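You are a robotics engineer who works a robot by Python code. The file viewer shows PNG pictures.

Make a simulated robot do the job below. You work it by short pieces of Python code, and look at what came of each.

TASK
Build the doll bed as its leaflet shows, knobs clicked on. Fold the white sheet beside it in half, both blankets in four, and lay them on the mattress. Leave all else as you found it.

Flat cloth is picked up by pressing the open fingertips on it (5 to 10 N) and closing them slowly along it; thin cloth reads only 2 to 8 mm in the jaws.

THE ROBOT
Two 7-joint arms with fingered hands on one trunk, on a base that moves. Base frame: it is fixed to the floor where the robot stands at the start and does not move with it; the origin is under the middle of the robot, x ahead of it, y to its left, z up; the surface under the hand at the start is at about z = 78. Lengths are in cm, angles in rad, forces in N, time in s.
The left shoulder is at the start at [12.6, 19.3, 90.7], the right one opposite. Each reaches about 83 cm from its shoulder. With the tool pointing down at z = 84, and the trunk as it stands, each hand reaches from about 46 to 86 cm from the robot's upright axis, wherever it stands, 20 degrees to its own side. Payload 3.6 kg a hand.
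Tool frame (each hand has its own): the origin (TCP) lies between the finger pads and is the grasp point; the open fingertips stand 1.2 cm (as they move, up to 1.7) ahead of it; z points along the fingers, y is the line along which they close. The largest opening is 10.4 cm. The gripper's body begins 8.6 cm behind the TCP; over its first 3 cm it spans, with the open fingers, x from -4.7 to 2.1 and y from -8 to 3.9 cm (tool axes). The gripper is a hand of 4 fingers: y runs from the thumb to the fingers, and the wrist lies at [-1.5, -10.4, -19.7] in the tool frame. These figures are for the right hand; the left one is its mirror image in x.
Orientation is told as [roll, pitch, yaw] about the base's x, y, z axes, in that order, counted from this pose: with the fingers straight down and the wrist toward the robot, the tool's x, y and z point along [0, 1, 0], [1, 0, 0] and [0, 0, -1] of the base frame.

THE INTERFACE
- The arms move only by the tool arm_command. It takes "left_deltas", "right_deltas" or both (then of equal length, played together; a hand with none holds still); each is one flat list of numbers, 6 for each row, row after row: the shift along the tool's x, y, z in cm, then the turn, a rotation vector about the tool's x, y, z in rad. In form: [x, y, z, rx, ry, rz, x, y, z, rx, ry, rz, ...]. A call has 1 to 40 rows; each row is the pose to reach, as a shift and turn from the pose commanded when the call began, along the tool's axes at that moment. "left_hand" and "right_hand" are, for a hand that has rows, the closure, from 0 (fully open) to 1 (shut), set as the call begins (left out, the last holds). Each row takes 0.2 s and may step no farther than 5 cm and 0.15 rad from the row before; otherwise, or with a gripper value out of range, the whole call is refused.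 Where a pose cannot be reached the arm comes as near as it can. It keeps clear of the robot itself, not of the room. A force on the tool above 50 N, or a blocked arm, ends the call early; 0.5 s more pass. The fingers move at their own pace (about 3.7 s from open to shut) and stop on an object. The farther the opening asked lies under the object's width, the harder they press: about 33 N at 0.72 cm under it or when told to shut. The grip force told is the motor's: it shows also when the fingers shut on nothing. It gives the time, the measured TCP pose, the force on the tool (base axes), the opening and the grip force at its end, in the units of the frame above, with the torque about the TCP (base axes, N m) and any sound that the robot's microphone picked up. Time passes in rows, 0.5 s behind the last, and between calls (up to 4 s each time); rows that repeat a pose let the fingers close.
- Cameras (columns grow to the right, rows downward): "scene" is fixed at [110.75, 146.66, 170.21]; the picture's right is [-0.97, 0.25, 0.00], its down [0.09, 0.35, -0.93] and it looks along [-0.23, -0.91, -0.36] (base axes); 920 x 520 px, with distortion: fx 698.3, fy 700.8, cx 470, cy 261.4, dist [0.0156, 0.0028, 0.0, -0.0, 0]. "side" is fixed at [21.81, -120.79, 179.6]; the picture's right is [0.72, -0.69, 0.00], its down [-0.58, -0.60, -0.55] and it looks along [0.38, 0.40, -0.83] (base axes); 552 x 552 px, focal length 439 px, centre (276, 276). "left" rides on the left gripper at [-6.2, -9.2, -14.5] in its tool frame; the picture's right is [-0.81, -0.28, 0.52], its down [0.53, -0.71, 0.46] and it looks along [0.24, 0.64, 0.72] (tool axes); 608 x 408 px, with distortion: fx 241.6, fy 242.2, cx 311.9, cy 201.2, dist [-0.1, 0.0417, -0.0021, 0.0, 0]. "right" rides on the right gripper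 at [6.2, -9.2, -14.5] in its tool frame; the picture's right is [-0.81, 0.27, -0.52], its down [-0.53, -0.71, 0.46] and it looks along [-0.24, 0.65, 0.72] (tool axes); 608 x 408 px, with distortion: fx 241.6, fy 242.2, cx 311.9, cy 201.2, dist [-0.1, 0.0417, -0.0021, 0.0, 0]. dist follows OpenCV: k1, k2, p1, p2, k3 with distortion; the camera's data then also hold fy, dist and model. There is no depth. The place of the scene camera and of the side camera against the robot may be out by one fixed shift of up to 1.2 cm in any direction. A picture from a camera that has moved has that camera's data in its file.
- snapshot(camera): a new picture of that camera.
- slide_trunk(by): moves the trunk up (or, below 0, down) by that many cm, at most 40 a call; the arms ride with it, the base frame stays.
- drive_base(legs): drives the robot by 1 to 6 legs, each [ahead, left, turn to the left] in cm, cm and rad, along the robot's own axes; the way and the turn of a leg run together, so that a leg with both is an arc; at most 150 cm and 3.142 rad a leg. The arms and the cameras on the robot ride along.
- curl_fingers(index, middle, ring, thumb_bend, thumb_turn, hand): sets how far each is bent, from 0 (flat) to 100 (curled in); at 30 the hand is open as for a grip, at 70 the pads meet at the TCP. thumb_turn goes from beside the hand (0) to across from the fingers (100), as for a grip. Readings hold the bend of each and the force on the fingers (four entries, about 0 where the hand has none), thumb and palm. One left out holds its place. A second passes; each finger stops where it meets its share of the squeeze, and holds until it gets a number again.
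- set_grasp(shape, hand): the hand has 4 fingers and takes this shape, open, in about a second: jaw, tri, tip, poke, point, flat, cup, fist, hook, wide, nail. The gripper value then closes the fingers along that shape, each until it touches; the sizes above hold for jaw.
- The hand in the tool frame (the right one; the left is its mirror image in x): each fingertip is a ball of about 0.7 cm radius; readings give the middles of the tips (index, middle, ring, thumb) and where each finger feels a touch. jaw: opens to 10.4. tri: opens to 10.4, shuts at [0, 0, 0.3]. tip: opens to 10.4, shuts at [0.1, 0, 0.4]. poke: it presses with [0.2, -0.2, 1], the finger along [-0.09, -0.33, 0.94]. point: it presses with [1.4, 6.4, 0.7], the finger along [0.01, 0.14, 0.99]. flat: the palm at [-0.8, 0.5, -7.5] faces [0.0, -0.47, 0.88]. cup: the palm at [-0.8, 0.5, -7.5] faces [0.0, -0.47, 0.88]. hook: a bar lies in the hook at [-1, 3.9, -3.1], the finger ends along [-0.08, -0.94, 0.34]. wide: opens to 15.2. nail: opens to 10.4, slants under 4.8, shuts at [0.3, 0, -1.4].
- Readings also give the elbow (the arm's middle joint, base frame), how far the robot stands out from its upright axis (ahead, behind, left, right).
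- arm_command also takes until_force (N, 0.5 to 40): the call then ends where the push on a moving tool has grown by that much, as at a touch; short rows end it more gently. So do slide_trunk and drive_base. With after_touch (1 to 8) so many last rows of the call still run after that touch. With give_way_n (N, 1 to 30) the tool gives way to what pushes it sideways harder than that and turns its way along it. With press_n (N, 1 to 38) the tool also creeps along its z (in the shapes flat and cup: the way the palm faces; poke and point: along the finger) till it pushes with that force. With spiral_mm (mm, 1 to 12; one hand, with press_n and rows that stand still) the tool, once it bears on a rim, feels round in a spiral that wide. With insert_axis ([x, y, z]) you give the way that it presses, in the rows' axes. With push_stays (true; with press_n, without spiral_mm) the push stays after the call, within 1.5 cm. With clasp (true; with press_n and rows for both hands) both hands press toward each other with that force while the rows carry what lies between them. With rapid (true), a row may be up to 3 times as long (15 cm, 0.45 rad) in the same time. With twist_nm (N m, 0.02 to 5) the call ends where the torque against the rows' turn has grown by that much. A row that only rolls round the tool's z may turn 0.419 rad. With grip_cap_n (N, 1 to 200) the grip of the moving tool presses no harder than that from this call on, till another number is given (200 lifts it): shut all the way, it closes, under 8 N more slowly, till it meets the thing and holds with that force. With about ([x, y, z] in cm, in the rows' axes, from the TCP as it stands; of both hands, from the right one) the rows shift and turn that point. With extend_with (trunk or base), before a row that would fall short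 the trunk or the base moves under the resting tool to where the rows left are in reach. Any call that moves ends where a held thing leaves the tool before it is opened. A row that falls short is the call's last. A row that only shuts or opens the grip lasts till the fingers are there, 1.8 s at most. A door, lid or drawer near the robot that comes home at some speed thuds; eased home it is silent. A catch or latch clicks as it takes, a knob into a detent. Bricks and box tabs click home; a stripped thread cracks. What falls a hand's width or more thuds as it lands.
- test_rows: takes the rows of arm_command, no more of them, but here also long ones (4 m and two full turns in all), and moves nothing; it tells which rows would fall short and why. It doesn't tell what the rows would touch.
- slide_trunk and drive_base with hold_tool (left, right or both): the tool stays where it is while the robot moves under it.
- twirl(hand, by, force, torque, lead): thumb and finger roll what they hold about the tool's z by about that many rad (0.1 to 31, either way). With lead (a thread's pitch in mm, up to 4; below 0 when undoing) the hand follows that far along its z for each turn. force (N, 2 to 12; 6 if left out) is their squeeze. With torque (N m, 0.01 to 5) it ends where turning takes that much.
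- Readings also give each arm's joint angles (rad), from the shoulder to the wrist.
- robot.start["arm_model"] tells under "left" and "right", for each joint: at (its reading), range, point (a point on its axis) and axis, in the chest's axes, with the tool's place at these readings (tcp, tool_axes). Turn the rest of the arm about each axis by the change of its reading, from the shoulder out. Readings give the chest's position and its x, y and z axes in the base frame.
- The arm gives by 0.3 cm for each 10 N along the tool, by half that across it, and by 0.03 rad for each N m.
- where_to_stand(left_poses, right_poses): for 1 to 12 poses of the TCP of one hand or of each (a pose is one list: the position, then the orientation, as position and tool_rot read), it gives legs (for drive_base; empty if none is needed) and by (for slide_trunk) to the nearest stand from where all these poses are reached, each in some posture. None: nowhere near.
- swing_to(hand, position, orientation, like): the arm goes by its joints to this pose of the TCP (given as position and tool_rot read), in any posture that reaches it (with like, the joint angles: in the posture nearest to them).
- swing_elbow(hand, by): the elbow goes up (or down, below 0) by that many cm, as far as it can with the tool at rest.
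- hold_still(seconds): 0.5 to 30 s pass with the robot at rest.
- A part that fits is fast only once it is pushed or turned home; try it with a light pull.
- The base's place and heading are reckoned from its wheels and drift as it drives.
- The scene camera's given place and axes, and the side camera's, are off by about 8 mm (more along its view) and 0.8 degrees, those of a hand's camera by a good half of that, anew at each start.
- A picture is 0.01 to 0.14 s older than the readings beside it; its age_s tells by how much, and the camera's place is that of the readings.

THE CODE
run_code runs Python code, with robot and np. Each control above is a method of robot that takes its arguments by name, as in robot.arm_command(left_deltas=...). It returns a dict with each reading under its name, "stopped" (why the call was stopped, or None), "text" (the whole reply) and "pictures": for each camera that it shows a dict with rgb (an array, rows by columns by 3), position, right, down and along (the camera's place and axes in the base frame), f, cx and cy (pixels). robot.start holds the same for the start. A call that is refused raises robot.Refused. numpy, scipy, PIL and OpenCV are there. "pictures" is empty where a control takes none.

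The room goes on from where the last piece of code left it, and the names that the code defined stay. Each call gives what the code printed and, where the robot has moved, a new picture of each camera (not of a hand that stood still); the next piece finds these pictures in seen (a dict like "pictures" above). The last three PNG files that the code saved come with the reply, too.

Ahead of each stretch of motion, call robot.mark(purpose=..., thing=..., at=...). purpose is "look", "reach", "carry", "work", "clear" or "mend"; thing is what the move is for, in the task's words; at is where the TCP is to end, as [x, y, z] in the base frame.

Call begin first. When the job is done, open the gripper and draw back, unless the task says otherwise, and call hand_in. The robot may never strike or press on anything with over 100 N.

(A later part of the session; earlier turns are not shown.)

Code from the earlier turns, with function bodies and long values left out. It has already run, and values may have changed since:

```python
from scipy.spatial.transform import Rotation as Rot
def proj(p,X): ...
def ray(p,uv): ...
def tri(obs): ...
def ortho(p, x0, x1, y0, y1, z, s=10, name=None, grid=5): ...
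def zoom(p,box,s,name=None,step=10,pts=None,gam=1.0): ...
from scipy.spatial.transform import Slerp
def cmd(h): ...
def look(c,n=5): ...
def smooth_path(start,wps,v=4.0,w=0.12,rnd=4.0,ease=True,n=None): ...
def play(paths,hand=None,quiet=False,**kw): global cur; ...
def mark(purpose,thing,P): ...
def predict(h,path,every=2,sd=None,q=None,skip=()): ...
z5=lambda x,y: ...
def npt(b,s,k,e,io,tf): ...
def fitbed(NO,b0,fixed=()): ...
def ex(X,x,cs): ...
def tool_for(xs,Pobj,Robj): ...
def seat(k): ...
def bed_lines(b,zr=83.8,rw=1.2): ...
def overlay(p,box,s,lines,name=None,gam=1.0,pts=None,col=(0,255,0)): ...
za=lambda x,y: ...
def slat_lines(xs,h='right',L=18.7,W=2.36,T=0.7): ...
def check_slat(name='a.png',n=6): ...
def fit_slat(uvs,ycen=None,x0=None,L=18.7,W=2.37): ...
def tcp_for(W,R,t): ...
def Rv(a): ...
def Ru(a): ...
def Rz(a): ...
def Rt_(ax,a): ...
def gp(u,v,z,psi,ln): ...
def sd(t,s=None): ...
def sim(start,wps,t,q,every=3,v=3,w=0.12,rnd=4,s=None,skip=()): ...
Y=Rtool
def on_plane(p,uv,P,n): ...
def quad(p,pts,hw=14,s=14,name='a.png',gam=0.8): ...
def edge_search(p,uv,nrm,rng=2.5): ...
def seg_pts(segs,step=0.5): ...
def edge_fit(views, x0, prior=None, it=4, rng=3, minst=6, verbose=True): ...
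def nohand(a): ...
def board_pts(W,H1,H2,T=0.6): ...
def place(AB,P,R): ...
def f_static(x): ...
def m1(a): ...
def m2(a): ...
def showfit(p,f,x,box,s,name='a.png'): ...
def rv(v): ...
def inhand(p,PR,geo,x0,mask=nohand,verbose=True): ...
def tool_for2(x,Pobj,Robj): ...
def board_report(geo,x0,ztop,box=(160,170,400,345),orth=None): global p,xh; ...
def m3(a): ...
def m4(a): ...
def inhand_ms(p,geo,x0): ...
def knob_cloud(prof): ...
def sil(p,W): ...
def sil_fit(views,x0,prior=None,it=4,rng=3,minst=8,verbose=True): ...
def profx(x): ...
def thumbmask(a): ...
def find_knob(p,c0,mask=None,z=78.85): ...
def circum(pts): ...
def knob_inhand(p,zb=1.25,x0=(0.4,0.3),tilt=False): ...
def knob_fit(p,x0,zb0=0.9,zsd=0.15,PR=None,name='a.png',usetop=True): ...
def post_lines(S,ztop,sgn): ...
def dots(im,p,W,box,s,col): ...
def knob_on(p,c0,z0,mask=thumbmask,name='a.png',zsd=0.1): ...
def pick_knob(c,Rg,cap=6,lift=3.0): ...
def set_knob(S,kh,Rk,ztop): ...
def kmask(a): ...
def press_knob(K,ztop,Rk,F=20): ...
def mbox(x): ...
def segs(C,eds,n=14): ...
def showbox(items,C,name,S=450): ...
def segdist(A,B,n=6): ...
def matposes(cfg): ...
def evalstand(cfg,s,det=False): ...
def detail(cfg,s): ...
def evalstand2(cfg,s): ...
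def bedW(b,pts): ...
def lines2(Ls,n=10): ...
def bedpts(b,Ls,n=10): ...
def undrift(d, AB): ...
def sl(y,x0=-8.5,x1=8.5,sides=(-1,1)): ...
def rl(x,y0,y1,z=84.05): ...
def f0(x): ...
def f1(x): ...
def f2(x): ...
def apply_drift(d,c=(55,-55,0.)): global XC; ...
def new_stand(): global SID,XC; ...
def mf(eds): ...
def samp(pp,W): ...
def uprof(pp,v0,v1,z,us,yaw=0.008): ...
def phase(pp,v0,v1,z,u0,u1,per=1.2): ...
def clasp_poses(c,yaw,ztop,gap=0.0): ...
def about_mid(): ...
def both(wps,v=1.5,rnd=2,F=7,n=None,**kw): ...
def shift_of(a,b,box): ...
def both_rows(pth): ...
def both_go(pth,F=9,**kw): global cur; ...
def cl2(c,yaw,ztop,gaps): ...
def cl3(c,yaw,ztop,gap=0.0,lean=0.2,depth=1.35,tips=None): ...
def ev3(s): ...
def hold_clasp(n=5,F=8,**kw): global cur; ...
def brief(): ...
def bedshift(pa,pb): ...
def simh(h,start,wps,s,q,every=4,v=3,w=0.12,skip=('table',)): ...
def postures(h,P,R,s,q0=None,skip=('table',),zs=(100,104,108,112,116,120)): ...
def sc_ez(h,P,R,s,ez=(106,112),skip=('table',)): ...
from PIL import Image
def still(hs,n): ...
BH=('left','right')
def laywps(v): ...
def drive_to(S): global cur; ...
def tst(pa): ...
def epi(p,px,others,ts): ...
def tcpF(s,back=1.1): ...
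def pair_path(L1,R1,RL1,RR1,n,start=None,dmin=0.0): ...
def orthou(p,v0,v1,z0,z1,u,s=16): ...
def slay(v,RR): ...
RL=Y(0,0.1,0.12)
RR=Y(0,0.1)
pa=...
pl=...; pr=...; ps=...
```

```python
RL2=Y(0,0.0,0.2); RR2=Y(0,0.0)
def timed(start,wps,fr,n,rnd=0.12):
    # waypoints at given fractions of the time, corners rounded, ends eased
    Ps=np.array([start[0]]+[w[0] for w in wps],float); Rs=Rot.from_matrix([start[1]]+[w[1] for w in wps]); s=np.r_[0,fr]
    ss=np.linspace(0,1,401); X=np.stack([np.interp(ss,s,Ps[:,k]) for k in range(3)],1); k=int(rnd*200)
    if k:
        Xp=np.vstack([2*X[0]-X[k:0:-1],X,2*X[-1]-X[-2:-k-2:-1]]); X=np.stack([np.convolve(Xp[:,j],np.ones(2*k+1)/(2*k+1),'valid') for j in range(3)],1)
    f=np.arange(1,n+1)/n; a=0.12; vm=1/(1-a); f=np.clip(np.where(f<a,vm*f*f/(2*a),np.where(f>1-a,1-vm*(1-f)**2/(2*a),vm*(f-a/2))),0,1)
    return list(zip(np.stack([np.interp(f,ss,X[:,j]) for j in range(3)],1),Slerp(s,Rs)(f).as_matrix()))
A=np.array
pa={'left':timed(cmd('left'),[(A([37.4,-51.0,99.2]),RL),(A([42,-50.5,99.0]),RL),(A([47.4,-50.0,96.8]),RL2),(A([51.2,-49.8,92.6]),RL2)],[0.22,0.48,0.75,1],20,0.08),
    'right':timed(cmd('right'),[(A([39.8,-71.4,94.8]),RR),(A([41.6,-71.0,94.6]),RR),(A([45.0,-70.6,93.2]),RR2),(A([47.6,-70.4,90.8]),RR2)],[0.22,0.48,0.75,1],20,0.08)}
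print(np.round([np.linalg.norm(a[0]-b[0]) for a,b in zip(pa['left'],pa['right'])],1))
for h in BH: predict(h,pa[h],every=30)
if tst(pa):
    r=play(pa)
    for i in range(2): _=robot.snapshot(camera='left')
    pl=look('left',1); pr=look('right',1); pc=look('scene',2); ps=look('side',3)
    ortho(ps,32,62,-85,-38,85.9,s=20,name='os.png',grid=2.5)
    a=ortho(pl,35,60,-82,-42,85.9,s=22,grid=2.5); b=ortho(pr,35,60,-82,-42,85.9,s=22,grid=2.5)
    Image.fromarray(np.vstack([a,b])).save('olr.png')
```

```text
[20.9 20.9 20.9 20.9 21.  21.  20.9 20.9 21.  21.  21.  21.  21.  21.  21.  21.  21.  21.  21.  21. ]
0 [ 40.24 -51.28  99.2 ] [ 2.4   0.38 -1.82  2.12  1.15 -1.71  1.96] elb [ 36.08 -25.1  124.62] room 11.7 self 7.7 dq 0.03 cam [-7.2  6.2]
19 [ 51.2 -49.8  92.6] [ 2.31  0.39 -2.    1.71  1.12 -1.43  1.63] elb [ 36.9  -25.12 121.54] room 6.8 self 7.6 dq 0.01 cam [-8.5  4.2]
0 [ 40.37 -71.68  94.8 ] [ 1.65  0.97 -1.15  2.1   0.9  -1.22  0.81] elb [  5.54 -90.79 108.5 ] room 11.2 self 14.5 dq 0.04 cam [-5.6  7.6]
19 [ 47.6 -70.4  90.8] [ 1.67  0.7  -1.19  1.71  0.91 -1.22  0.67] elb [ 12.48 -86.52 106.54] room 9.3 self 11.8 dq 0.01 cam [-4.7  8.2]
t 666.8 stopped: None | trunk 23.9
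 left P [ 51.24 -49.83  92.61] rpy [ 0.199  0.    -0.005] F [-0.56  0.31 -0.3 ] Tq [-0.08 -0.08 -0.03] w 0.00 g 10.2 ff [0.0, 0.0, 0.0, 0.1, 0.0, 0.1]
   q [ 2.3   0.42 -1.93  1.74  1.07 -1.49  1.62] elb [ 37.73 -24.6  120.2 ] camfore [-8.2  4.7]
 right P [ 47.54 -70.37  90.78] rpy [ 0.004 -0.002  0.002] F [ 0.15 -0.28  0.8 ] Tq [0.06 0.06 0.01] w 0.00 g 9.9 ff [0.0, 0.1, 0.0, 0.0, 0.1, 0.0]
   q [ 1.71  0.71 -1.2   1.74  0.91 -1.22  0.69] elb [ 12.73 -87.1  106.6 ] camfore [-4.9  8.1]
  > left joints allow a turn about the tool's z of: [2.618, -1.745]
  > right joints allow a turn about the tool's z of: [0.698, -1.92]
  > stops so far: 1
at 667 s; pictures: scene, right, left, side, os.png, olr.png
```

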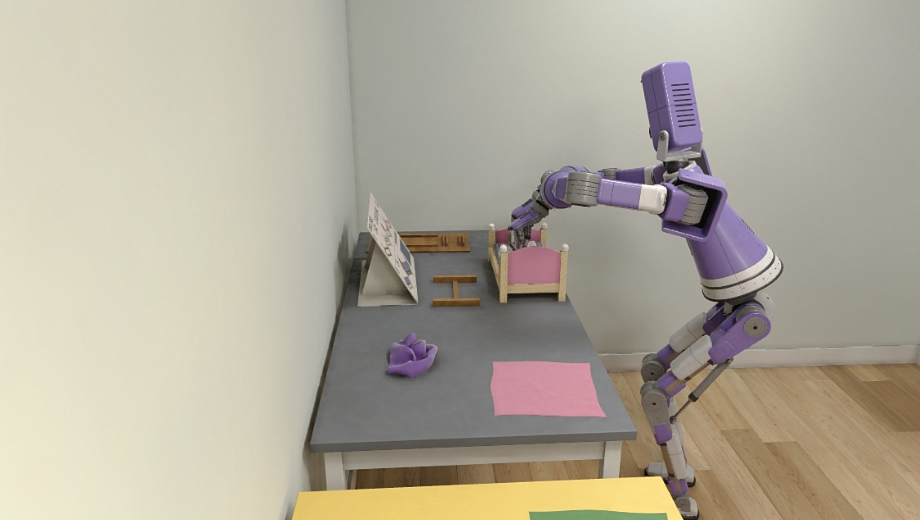

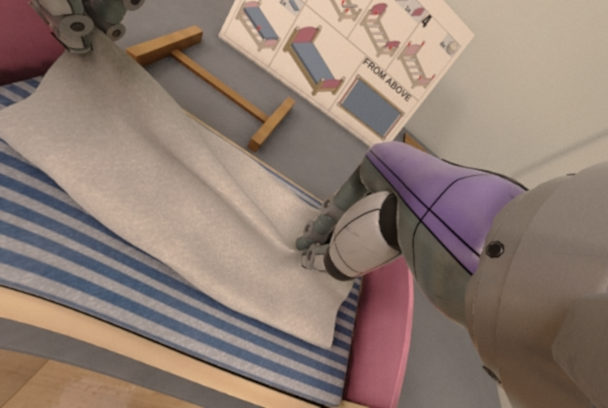

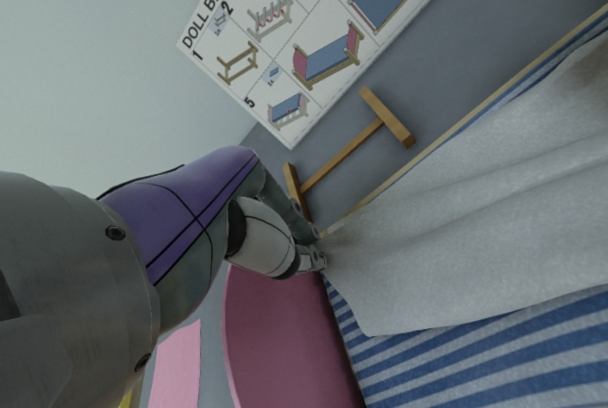

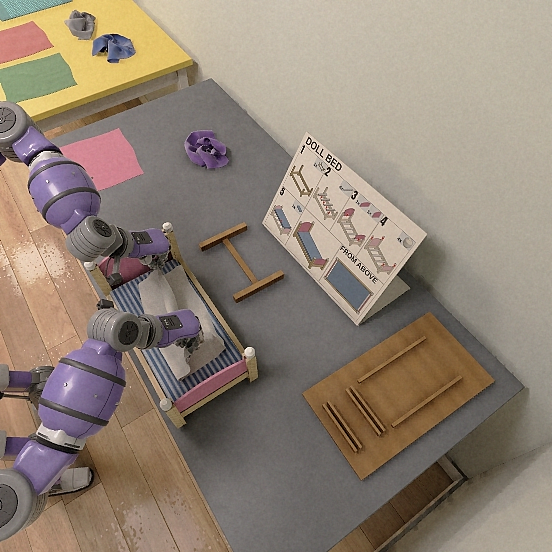

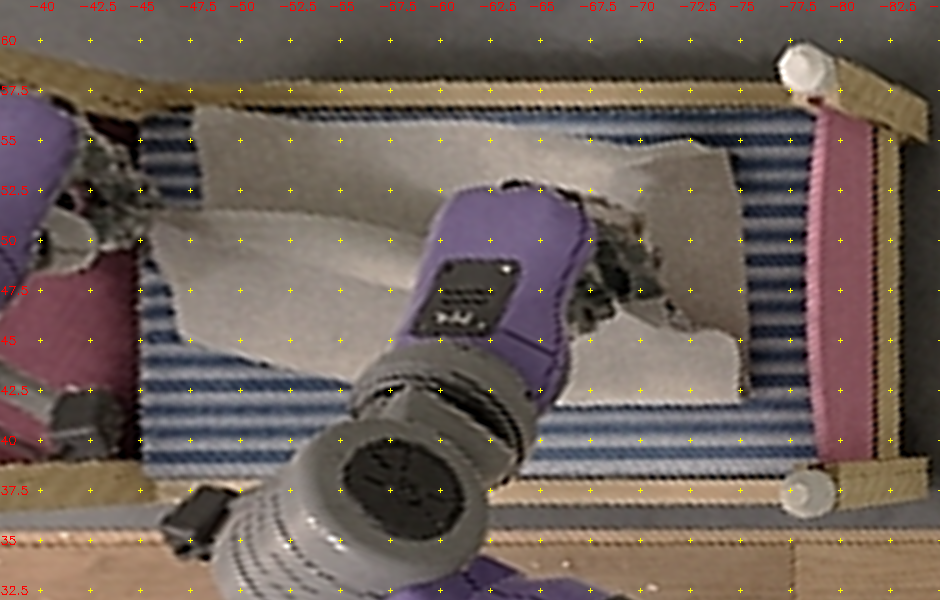

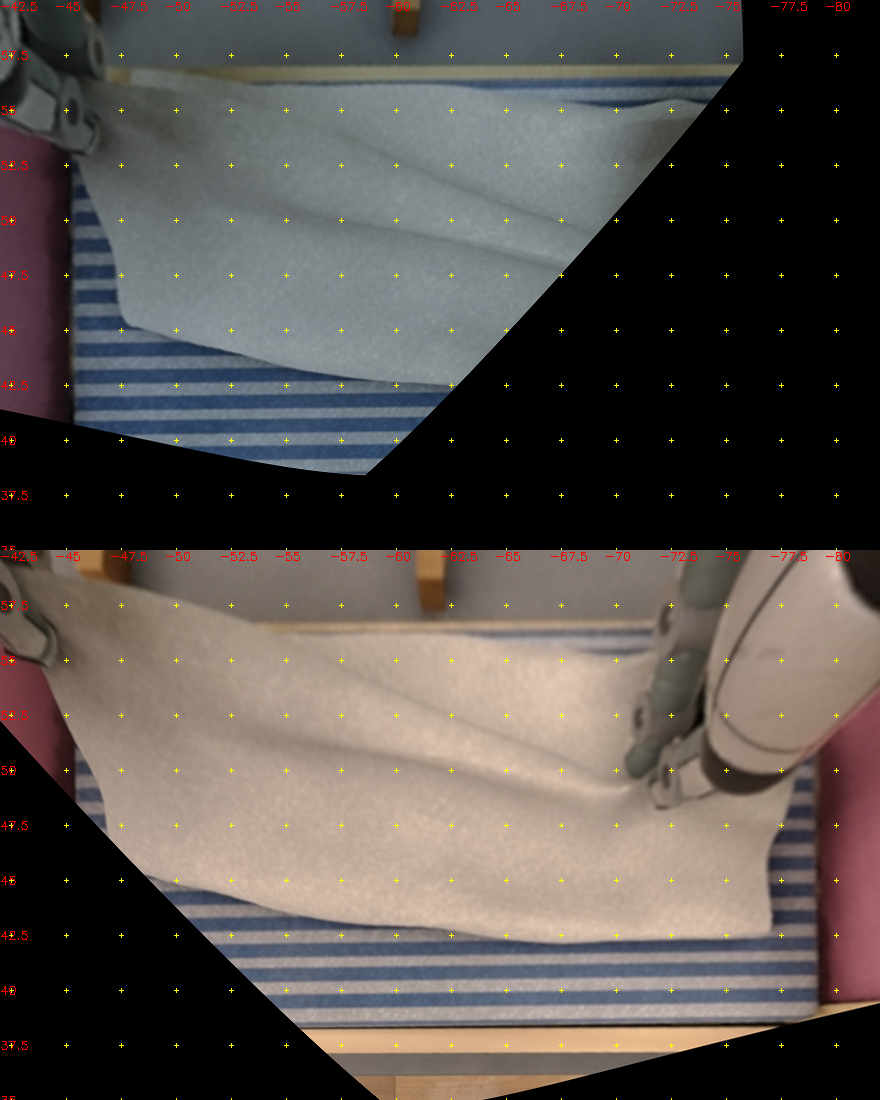

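```python
pl=look('left',3); pr=look('right',3); ps=look('side',4); pc=look('scene',4)
zoom(pr,(0,0,220,240),4.5,'zr.png',step=20)
zoom(pl,(280,200,480,380),5,'zl.png',step=20,gam=0.75)
zoom(ps,(120,235,215,335),10,'zs.png',step=10)
```

```text
at 667 s; pictures: zr.png, zl.png, zs.png
```

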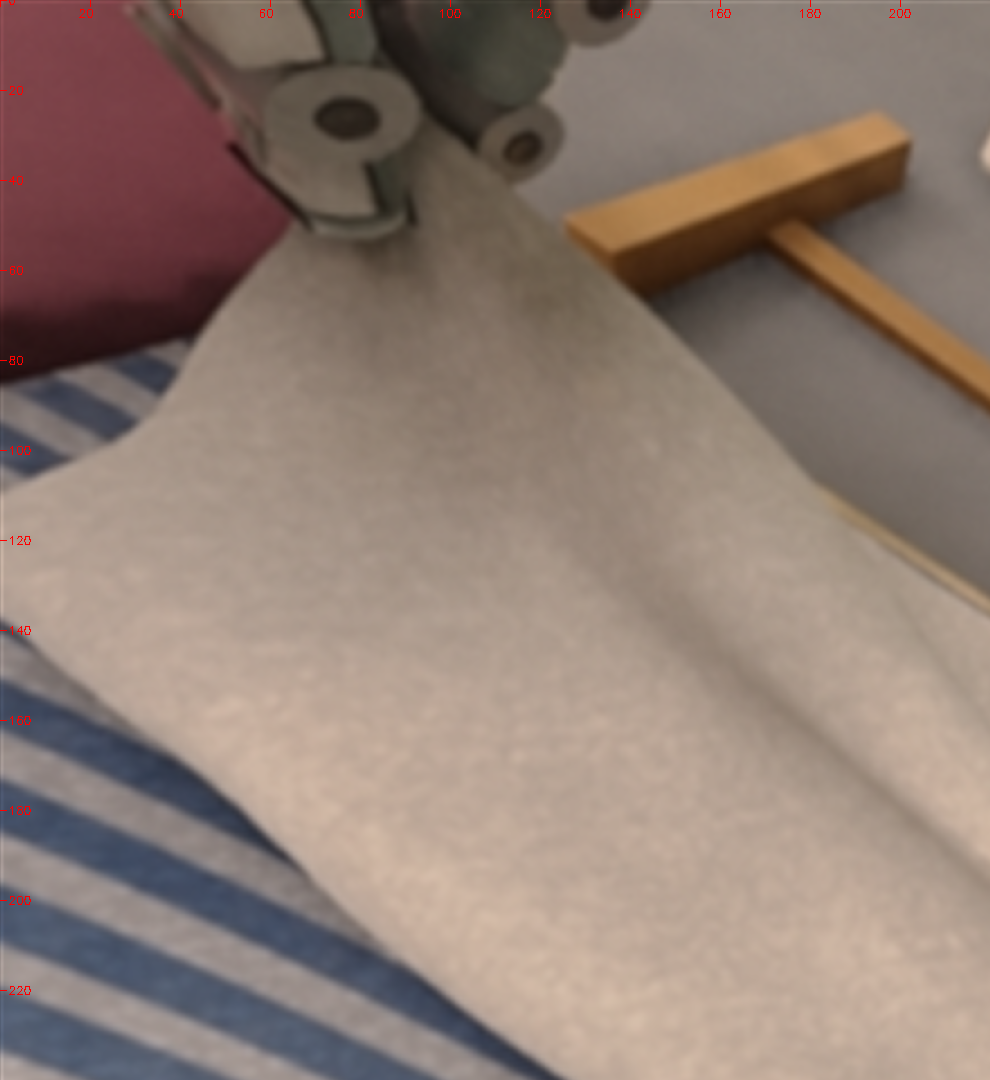

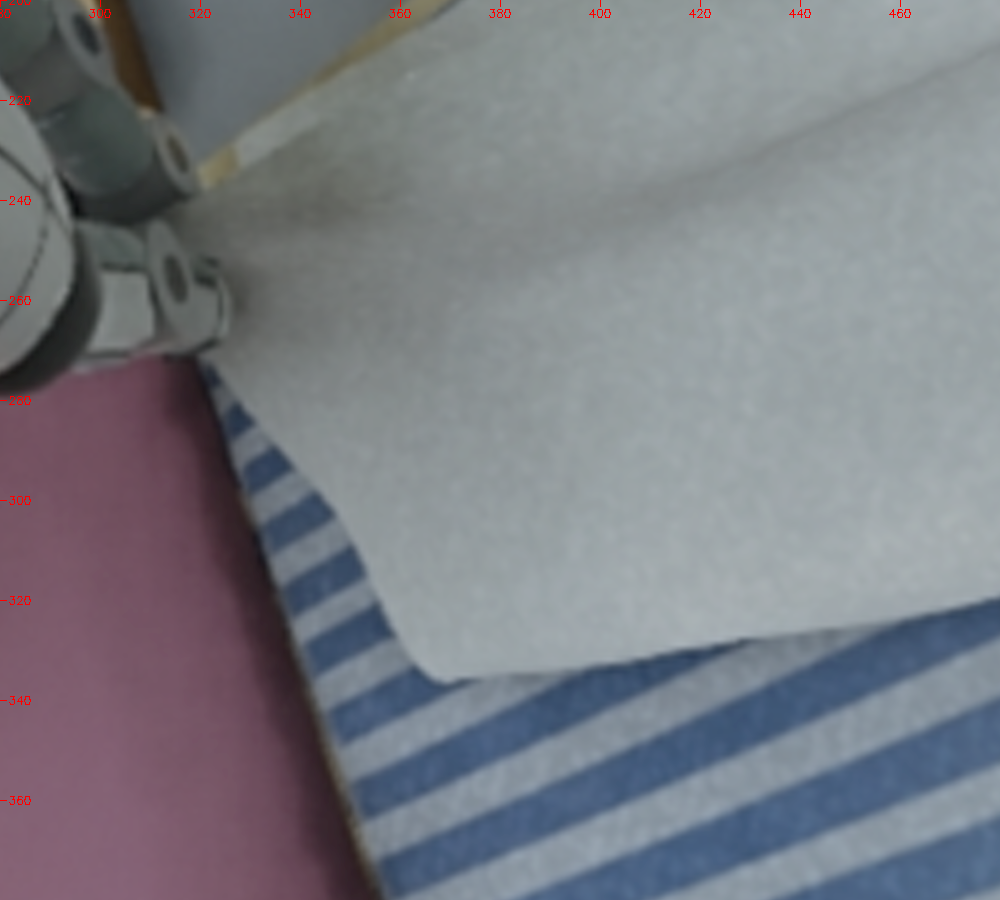

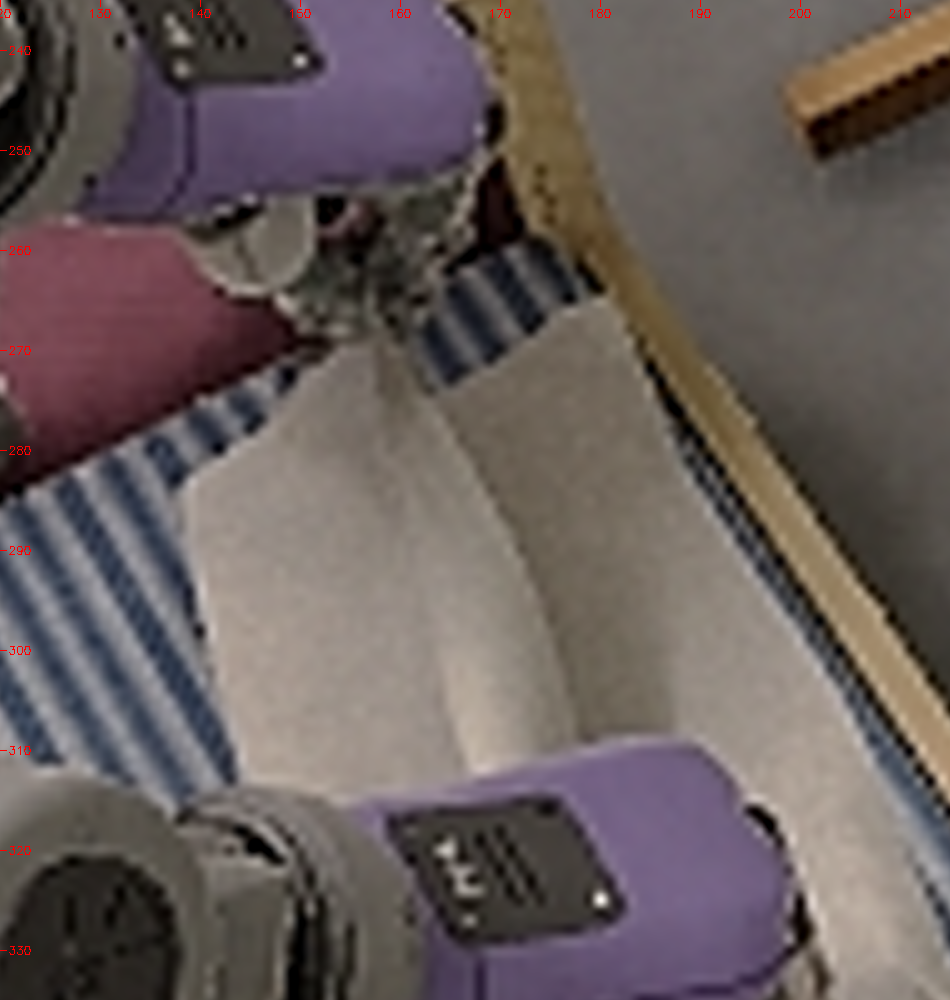

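```python
print(tri([(pl,(367,336)),(ps,(138,284))]))
for px in [(0,108),(20,102),(35,93),(45,75),(66,50)]:
    # left edge seen by the right camera, matched on the left camera's outline
    d=ray(pr,[px])[0]; o=np.array(pr['position'])
    ts=np.arange(18,34,0.05); X=o+ts[:,None]*d; uv=proj(pl,X)
    ol=np.array([(321,273),(330,283),(340,294),(347,303),(354,316),(361,330),(367,336)],float)
    oi=np.stack([np.interp(np.linspace(0,6,200),range(7),ol[:,k]) for k in range(2)],1)
    dd=np.linalg.norm(uv[:,None]-oi[None],axis=2).min(1); j=dd.argmin(); print(px,X[j],round(dd[j],1))
for px in [(0,138),(35,167),(65,192),(125,238)]:
    d=ray(pr,[px])[0]; o=np.array(pr['position'])
    ts=np.arange(18,34,0.05); X=o+ts[:,None]*d; uv=proj(ps,X)
    oi=np.linspace((138,284),(143.7,313),100)
    dd=np.linalg.norm(uv[:,None]-oi[None],axis=2).min(1); j=dd.argmin(); print('fold',px,X[j],round(dd[j],1))
```

```text
(array([ 44.87, -49.41,  88.89]), [array([-1.1, -0.6]), array([-0.1,  0.3])])
(0, 108) [ 46.17 -48.5   87.85] 0.1
(20, 102) [ 47.45 -48.01  87.27] 0.1
(35, 93) [ 48.64 -47.68  87.2 ] 0.1
(45, 75) [ 49.4  -48.07  88.7 ] 0.0
(66, 50) [ 50.23 -49.26  91.22] 5.6
fold (0, 138) [ 44.55 -50.01  87.74] 0.1
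fold (35, 167) [ 43.94 -52.22  87.64] 0.1
fold (65, 192) [ 43.36 -54.48  87.83] 0.1
fold (125, 238) [ 42.31 -59.25  88.99] 6.5
at 667 s; pictures: none, as the robot has not moved
```

```python
pa={'left':smooth_path(cmd('left'),[(A([53.6,-49.7,89.6]),RL2),(A([54.5,-49.6,87.7]),RL2)],v=0.9,rnd=1,n=8),
    'right':smooth_path(cmd('right'),[(A([48.9,-70.3,88.9]),RR2),(A([49.5,-70.2,87.5]),RR2)],v=0.9,rnd=1,n=8)}
print(np.round([np.linalg.norm(a[0]-b[0]) for a,b in zip(pa['left'],pa['right'])],1))
mark('work','white sheet',(52,-60,87.6))
r=play(pa)
pl=look('left',2); pr=look('right',2); ps=look('side',3)
ortho(ps,32,62,-85,-38,86.1,s=20,name='os.png',grid=2.5)
a=ortho(pl,35,60,-82,-42,86.1,s=22,grid=2.5); b=ortho(pr,35,60,-82,-42,86.1,s=22,grid=2.5)
Image.fromarray(np.vstack([a,b])).save('olr.png')
```

```text
[21.  21.  21.  21.1 21.1 21.2 21.2 21.2]
t 669.1 stopped: None | trunk 24.1
 left P [ 54.52 -49.69  87.71] rpy [ 0.199  0.    -0.005] F [-0.44 -0.38 -0.2 ] Tq [-0.04 -0.06 -0.01] w 0.00 g 10.3 ff [0.1, 0.0, 0.1, 0.0, 0.0, 0.0]
   q [ 2.2   0.39 -1.99  1.58  1.   -1.36  1.58] elb [ 38.11 -25.65 117.5 ] camfore [-8.6  3.9]
 right P [ 49.45 -70.15  87.51] rpy [ 0.004 -0.002  0.002] F [0.87 0.25 2.6 ] Tq [ 0.01  0.09 -0.01] w 0.00 g 10.4 ff [0.0, 0.1, 0.1, 0.1, 0.1, 0.0]
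   q [ 1.68  0.65 -1.24  1.63  0.87 -1.13  0.68] elb [ 13.73 -85.82 105.6 ] camfore [-5.  8.]
  > left joints allow a turn about the tool's z of: [2.269, -1.396]
  > right joints allow a turn about the tool's z of: [0.873, -1.571]
  > stops so far: 1
at 669 s; pictures: scene, right, left, side, os.png, olr.png
```

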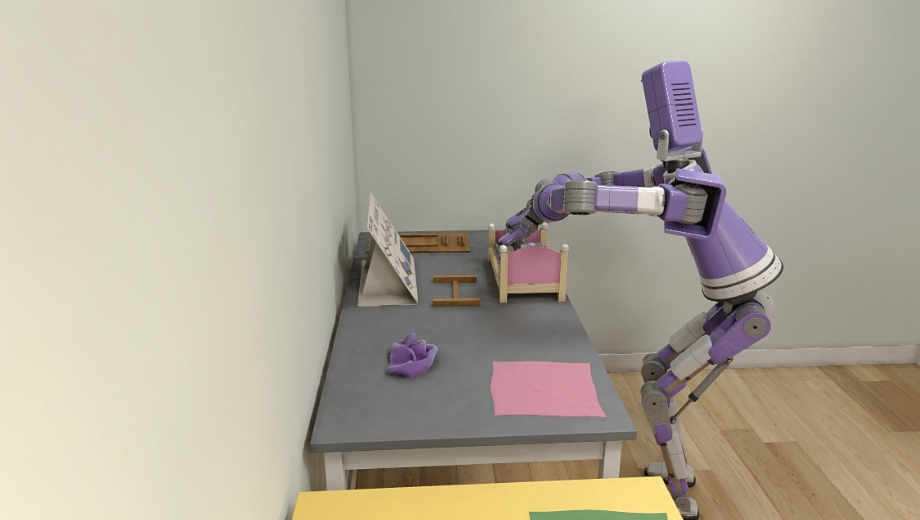

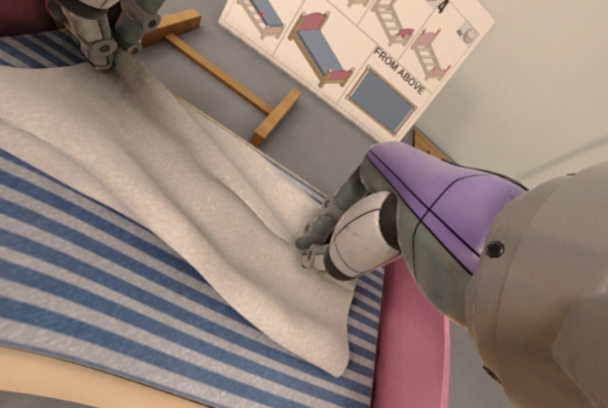

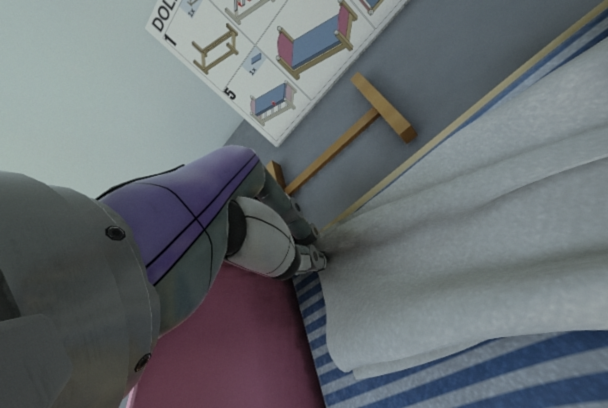

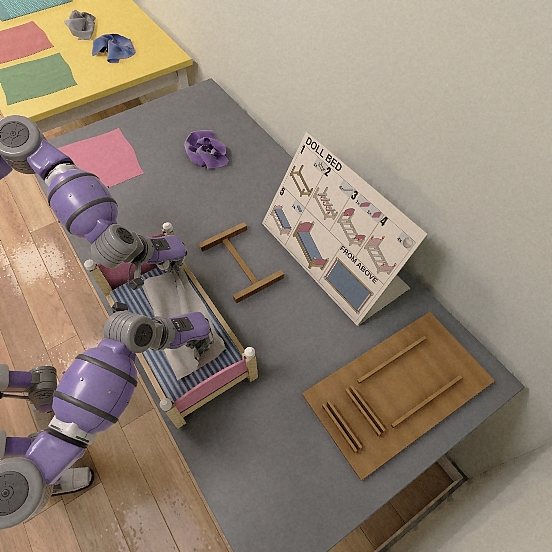

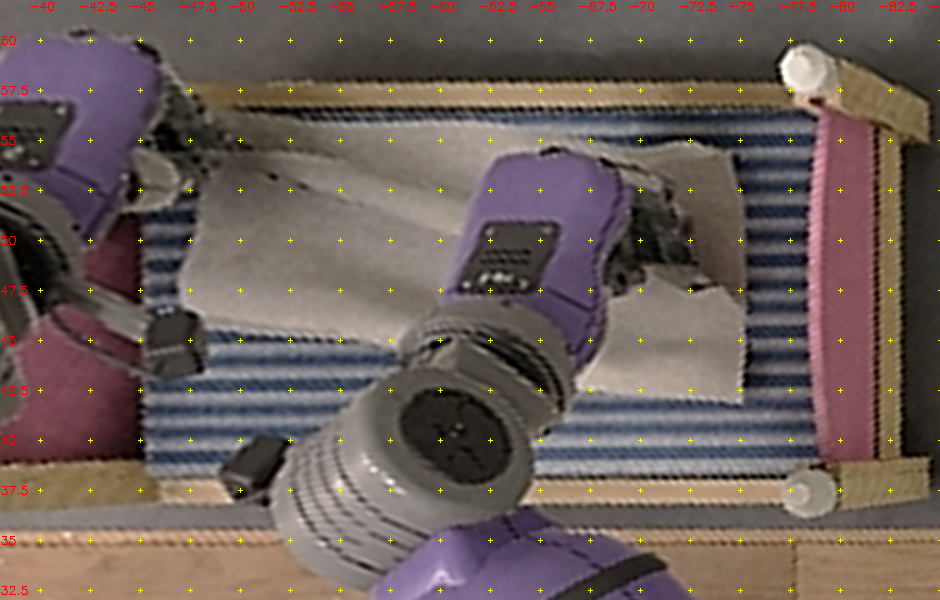

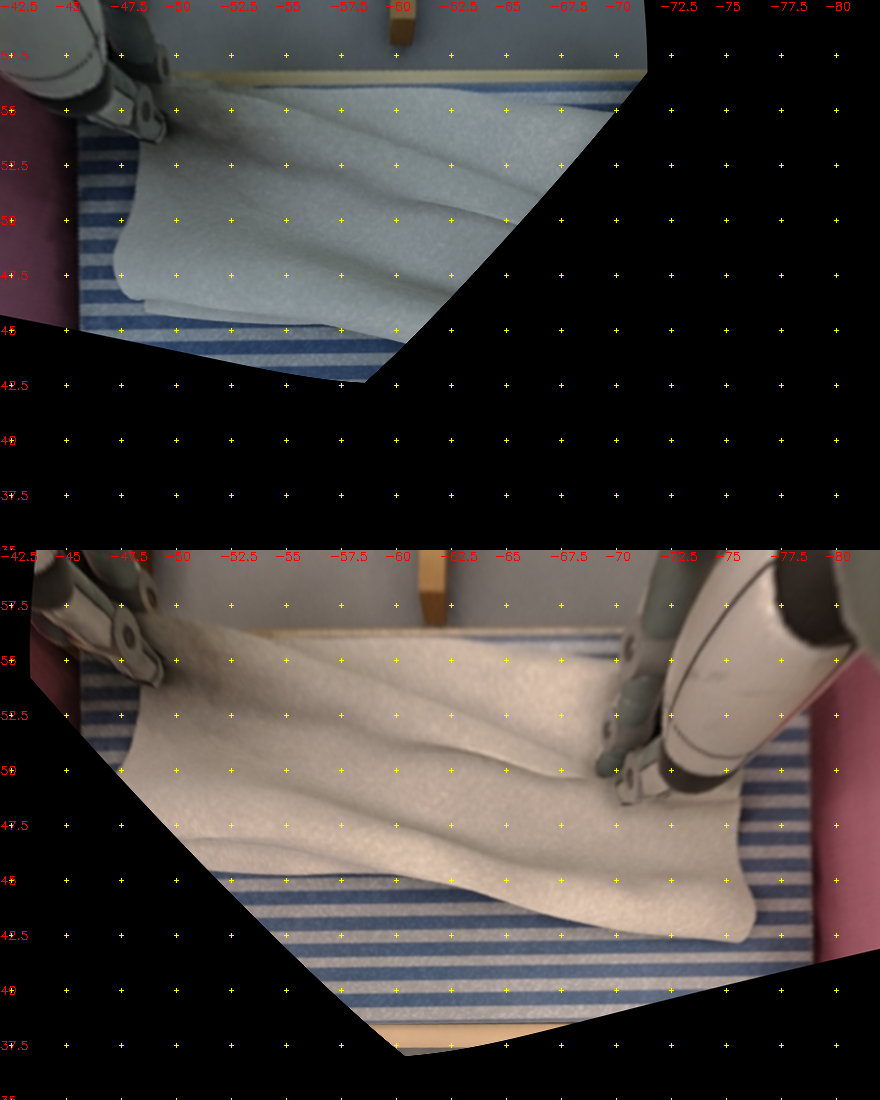

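```python
fr=[0.13,0.32,0.52,0.60,0.76,0.9,1.0]
pa={'left':timed(cmd('left'),[(A([49.5,-50.2,95.5]),RL2),(A([38.7,-51.0,100.4]),RL2),(A([35.3,-51.0,93.0]),RL2),(A([37.5,-51.0,92.0]),RL2),(A([45.0,-50.4,92.0]),RL2),(A([51.0,-49.8,90.8]),RL2),(A([53.6,-49.7,89.2]),RL2)],fr,36,0.05),
    'right':timed(cmd('right'),[(A([46.5,-70.5,92.0]),RR2),(A([39.5,-71.3,95.2]),RR2),(A([36.3,-71.4,90.0]),RR2),(A([37.3,-71.4,89.6]),RR2),(A([42.0,-70.9,89.8]),RR2),(A([46.3,-70.3,89.4]),RR2),(A([48.7,-70.2,88.6]),RR2)],fr,36,0.05)}
print(np.round([np.linalg.norm(a[0]-b[0]) for a,b in zip(pa['left'],pa['right'])],1))
for h in BH: predict(h,pa[h],every=6)
if tst(pa):
    mark('mend','white sheet',(51,-60,89))
    r=play(pa)
    pl=look('left',1); pl=look('left',2); pr=look('right',2); ps=look('side',3)
    ortho(ps,32,62,-85,-38,86.1,s=20,name='os.png',grid=2.5)
    a=ortho(pl,35,60,-82,-42,86.1,s=22,grid=2.5); b=ortho(pr,35,60,-82,-42,86.1,s=22,grid=2.5)
    Image.fromarray(np.vstack([a,b])).save('olr.png')
```

```text
[21.2 21.1 21.  20.9 20.9 20.8 20.8 20.8 20.8 20.8 20.9 20.9 20.9 20.9 20.8 20.8 20.7 20.7 20.6 20.6 20.6 20.6 20.6 20.7 20.7 20.8 20.9 20.9 21.
 21.  21.1 21.1 21.1 21.1 21.1 21.1]
0 [ 54.36 -49.62  87.92] [ 2.15  0.38 -1.98  1.55  1.   -1.36  1.57] elb [ 37.44 -25.63 117.39] room 3.8 self 7.4 dq 0.05 cam [-8.6  4. ]
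6 [ 48.2  -50.3   96.08] [ 2.31  0.41 -1.88  1.8   1.14 -1.57  1.65] elb [ 36.73 -24.55 122.17] room 9.9 self 7.8 dq 0.05 cam [-7.9  5.2]
12 [ 38.33 -51.    99.57] [ 2.33  0.36 -1.72  2.07  1.25 -1.82  1.88] elb [ 36.45 -26.1  123.32] room 12.8 self 7.2 dq 0.04 cam [-6.5  6.8]
18 [ 35.71 -51.    92.91] [ 2.16  0.31 -1.77  2.13  1.11 -1.86  2.02] elb [ 37.29 -27.72 118.17] room 8.1 self 6.6 dq 0.02 cam [-6.2  7.2]
24 [ 43.17 -50.55  92.  ] [ 2.2   0.38 -1.86  1.95  1.05 -1.66  1.82] elb [ 37.27 -25.41 119.15] room 6.2 self 7.4 dq 0.04 cam [-7.5  5.7]
30 [ 51.23 -49.8   90.62] [ 2.21  0.4  -1.95  1.69  1.04 -1.46  1.63] elb [ 37.28 -24.91 119.08] room 5.4 self 7.6 dq 0.04 cam [-8.4  4.4]
35 [ 53.6 -49.7  89.2] [ 2.18  0.38 -1.97  1.59  1.02 -1.39  1.58] elb [ 37.38 -25.38 118.19] room 4.5 self 7.4 dq 0.00 cam [-8.5  4.1]
0 [ 49.42 -70.21  87.63] [ 1.64  0.65 -1.24  1.6   0.88 -1.13  0.66] elb [ 13.47 -85.33 105.77] room 8.1 self 11.2 dq 0.03 cam [-4.9  8.1]
6 [ 45.66 -70.6   92.38] [ 1.71  0.77 -1.23  1.8   0.95 -1.23  0.72] elb [ 11.2  -87.78 108.19] room 10.0 self 12.4 dq 0.05 cam [-5.  8.]
12 [ 39.15 -71.31  94.62] [ 1.72  0.95 -1.21  2.07  1.   -1.28  0.8 ] elb [  6.36 -90.65 109.77] room 11.5 self 14.3 dq 0.03 cam [-5.4  7.8]
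18 [ 36.5  -71.4   89.99] [ 1.56  1.01 -1.2   2.16  0.87 -1.22  0.84] elb [  3.64 -91.09 107.47] room 8.2 self 14.9 dq 0.02 cam [-5.8  7.5]
24 [ 40.85 -71.02  89.75] [ 1.61  0.89 -1.22  1.99  0.88 -1.21  0.79] elb [  7.17 -89.62 106.99] room 7.5 self 13.7 dq 0.04 cam [-5.5  7.7]
30 [ 46.53 -70.3   89.3 ] [ 1.65  0.73 -1.23  1.75  0.89 -1.18  0.71] elb [ 11.58 -87.01 106.5 ] room 8.0 self 12.1 dq 0.04 cam [-5.1  8. ]
35 [ 48.7 -70.2  88.6] [ 1.66  0.67 -1.24  1.65  0.89 -1.15  0.67] elb [ 13.07 -85.82 106.21] room 8.3 self 11.4 dq 0.00 cam [-4.9  8.1]
t 676.6 stopped: None | trunk 23.9
 left P [ 53.58 -49.74  89.2 ] rpy [ 0.199  0.002 -0.005] F [-0.51  0.01 -0.3 ] Tq [-0.05 -0.09 -0.02] w 0.00 g 9.9 ff [0.1, 0.0, 0.1, 0.0, 0.0, 0.0]
   q [ 2.25  0.4  -1.99  1.64  1.03 -1.39  1.6 ] elb [ 37.96 -25.37 118.7 ] camfore [-8.6  4. ]
 right P [ 48.69 -70.24  88.53] rpy [ 0.002 -0.002  0.002] F [-0.25  0.26  0.9 ] Tq [-0.02  0.04 -0.04] w 0.00 g 10.1 ff [0.0, 0.0, 0.0, 0.0, 0.0, 0.0]
   q [ 1.68  0.68 -1.22  1.68  0.88 -1.17  0.68] elb [ 13.31 -86.29 105.7 ] camfore [-5.   8.1]
  > left joints allow a turn about the tool's z of: [2.269, -1.571]
  > right joints allow a turn about the tool's z of: [0.873, -1.745]
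  > stops so far: 1
at 677 s; pictures: scene, right, left, side, os.png, olr.png
```

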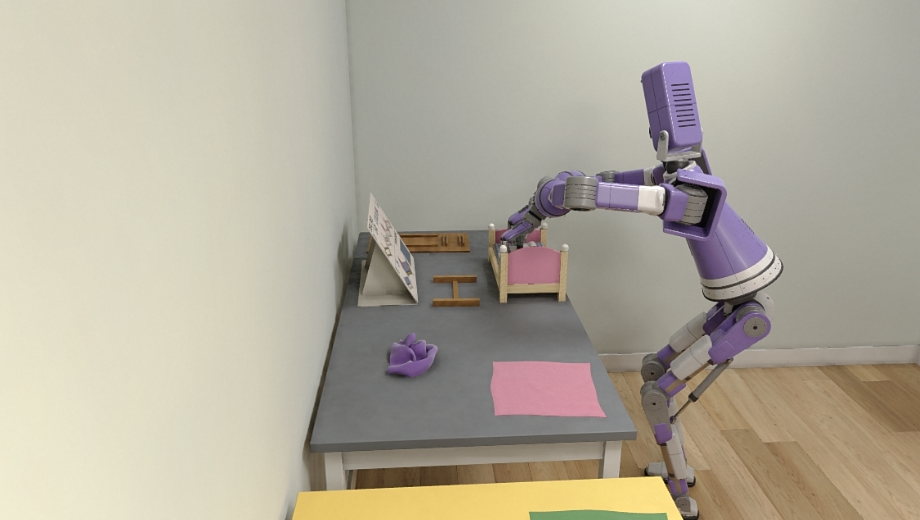

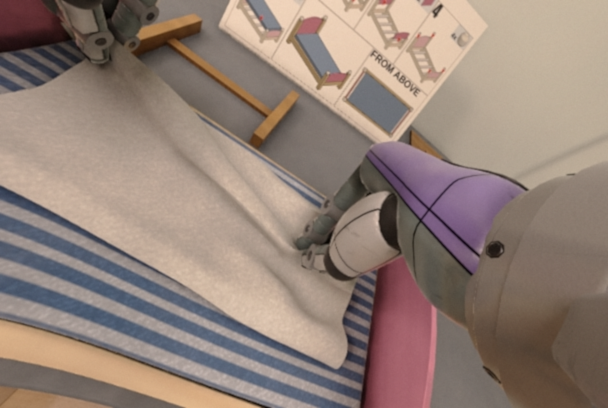

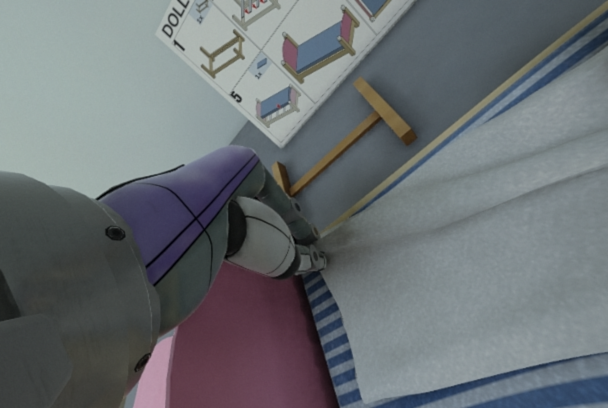

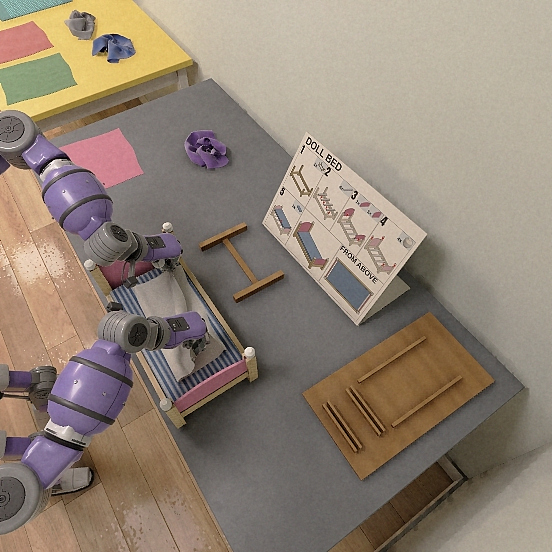

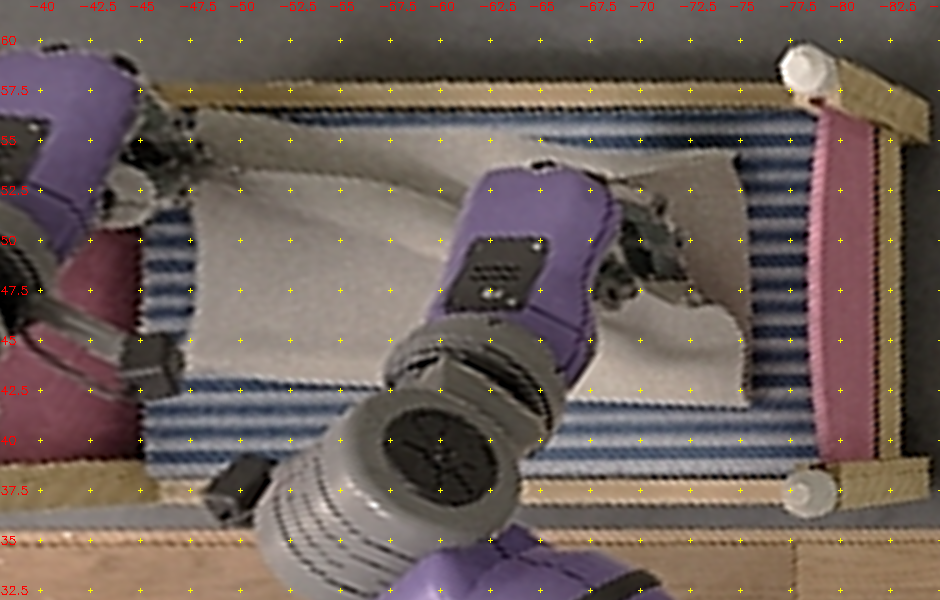

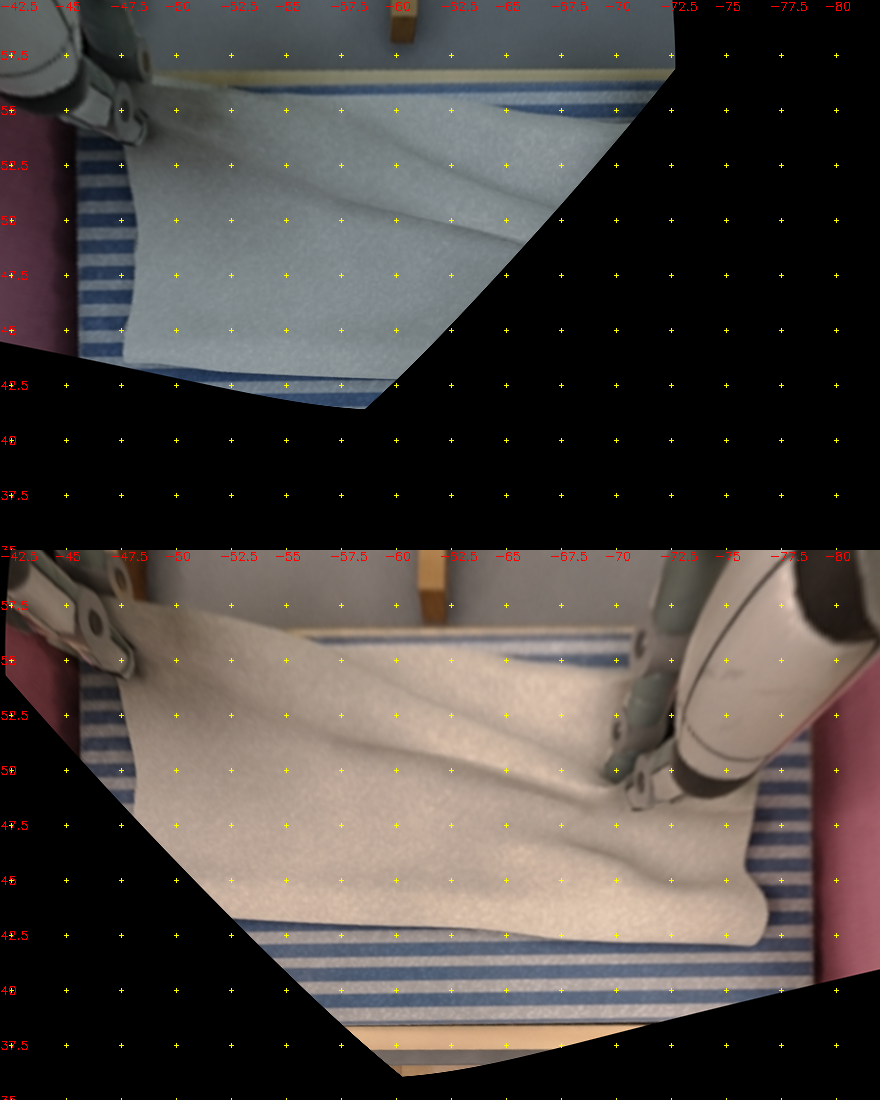

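```python
pa={'left':smooth_path(cmd('left'),[(A([54.5,-49.6,87.7]),RL2)],n=3),
    'right':smooth_path(cmd('right'),[(A([49.3,-70.2,87.6]),RR2)],n=3)}
mark('work','white sheet',(52,-60,87.6))
r=play(pa,quiet=True)
PL,PR=A([54.5,-49.6,87.7]),A([49.3,-70.2,87.6])
aL=[(PL+A([0.05,0,0.09])*k,RL2) for k in range(1,8)]; aR=[(PR+A([0.25,0,0.08])*k,RR2) for k in range(1,8)]
bL=smooth_path(aL[-1],[(A([55.0,-50.2,91]),RL2),(A([52,-52,101]),Y(0,0.1))],n=12,rnd=2)
bR=smooth_path(aR[-1],[(A([55.5,-70.2,88.5]),RR2),(A([56.5,-70.5,92]),RR2),(A([52,-71,101]),Y(0,0.1))],n=12,rnd=2)
mark('clear','white sheet',(52,-61.5,101))
r=play({'left':aL+bL,'right':aR+bR},{'left':0.62,'right':0.62})
pl=look('left',2); pr=look('right',2); ps=look('side',3)
ortho(ps,32,62,-85,-38,86.1,s=20,name='os.png',grid=2.5)
a=ortho(pl,35,60,-82,-42,86.1,s=22,grid=2.5); b=ortho(pr,35,60,-82,-42,86.1,s=22,grid=2.5)
Image.fromarray(np.vstack([a,b])).save('olr.png')
```

```text
t 681.8 stopped: None | trunk 23.9
 left P [ 52.04 -52.04 101.03] rpy [ 0.    -0.098  0.004] F [-0.64  0.19 -0.6 ] Tq [-0.03 -0.13 -0.01] w 3.84 g 0.1 ff [0.1, 0.0, 0.0, 0.0, 0.1, 0.0]
   q [ 2.43  0.5  -1.85  1.82  1.09 -1.44  1.69] elb [ 36.71 -22.14 123.8 ] camfore [-8.5  4.1]
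 right P [ 51.97 -71.04 100.94] rpy [-0.    -0.096  0.   ] F [0.13 0.43 0.6 ] Tq [-0.05  0.06 -0.05] w 3.90 g 0.0 ff [0.1, 0.0, 0.0, 0.1, 0.0, 0.1]
   q [ 1.9   0.64 -1.15  1.61  1.   -1.26  0.61] elb [ 15.49 -86.03 111.11] camfore [-4.1  8.5]
  > left joints allow a turn about the tool's z of: [2.967, -2.094]
  > right joints allow a turn about the tool's z of: [2.094, -1.571]
  > stops so far: 1
at 682 s; pictures: scene, right, left, side, os.png, olr.png
```

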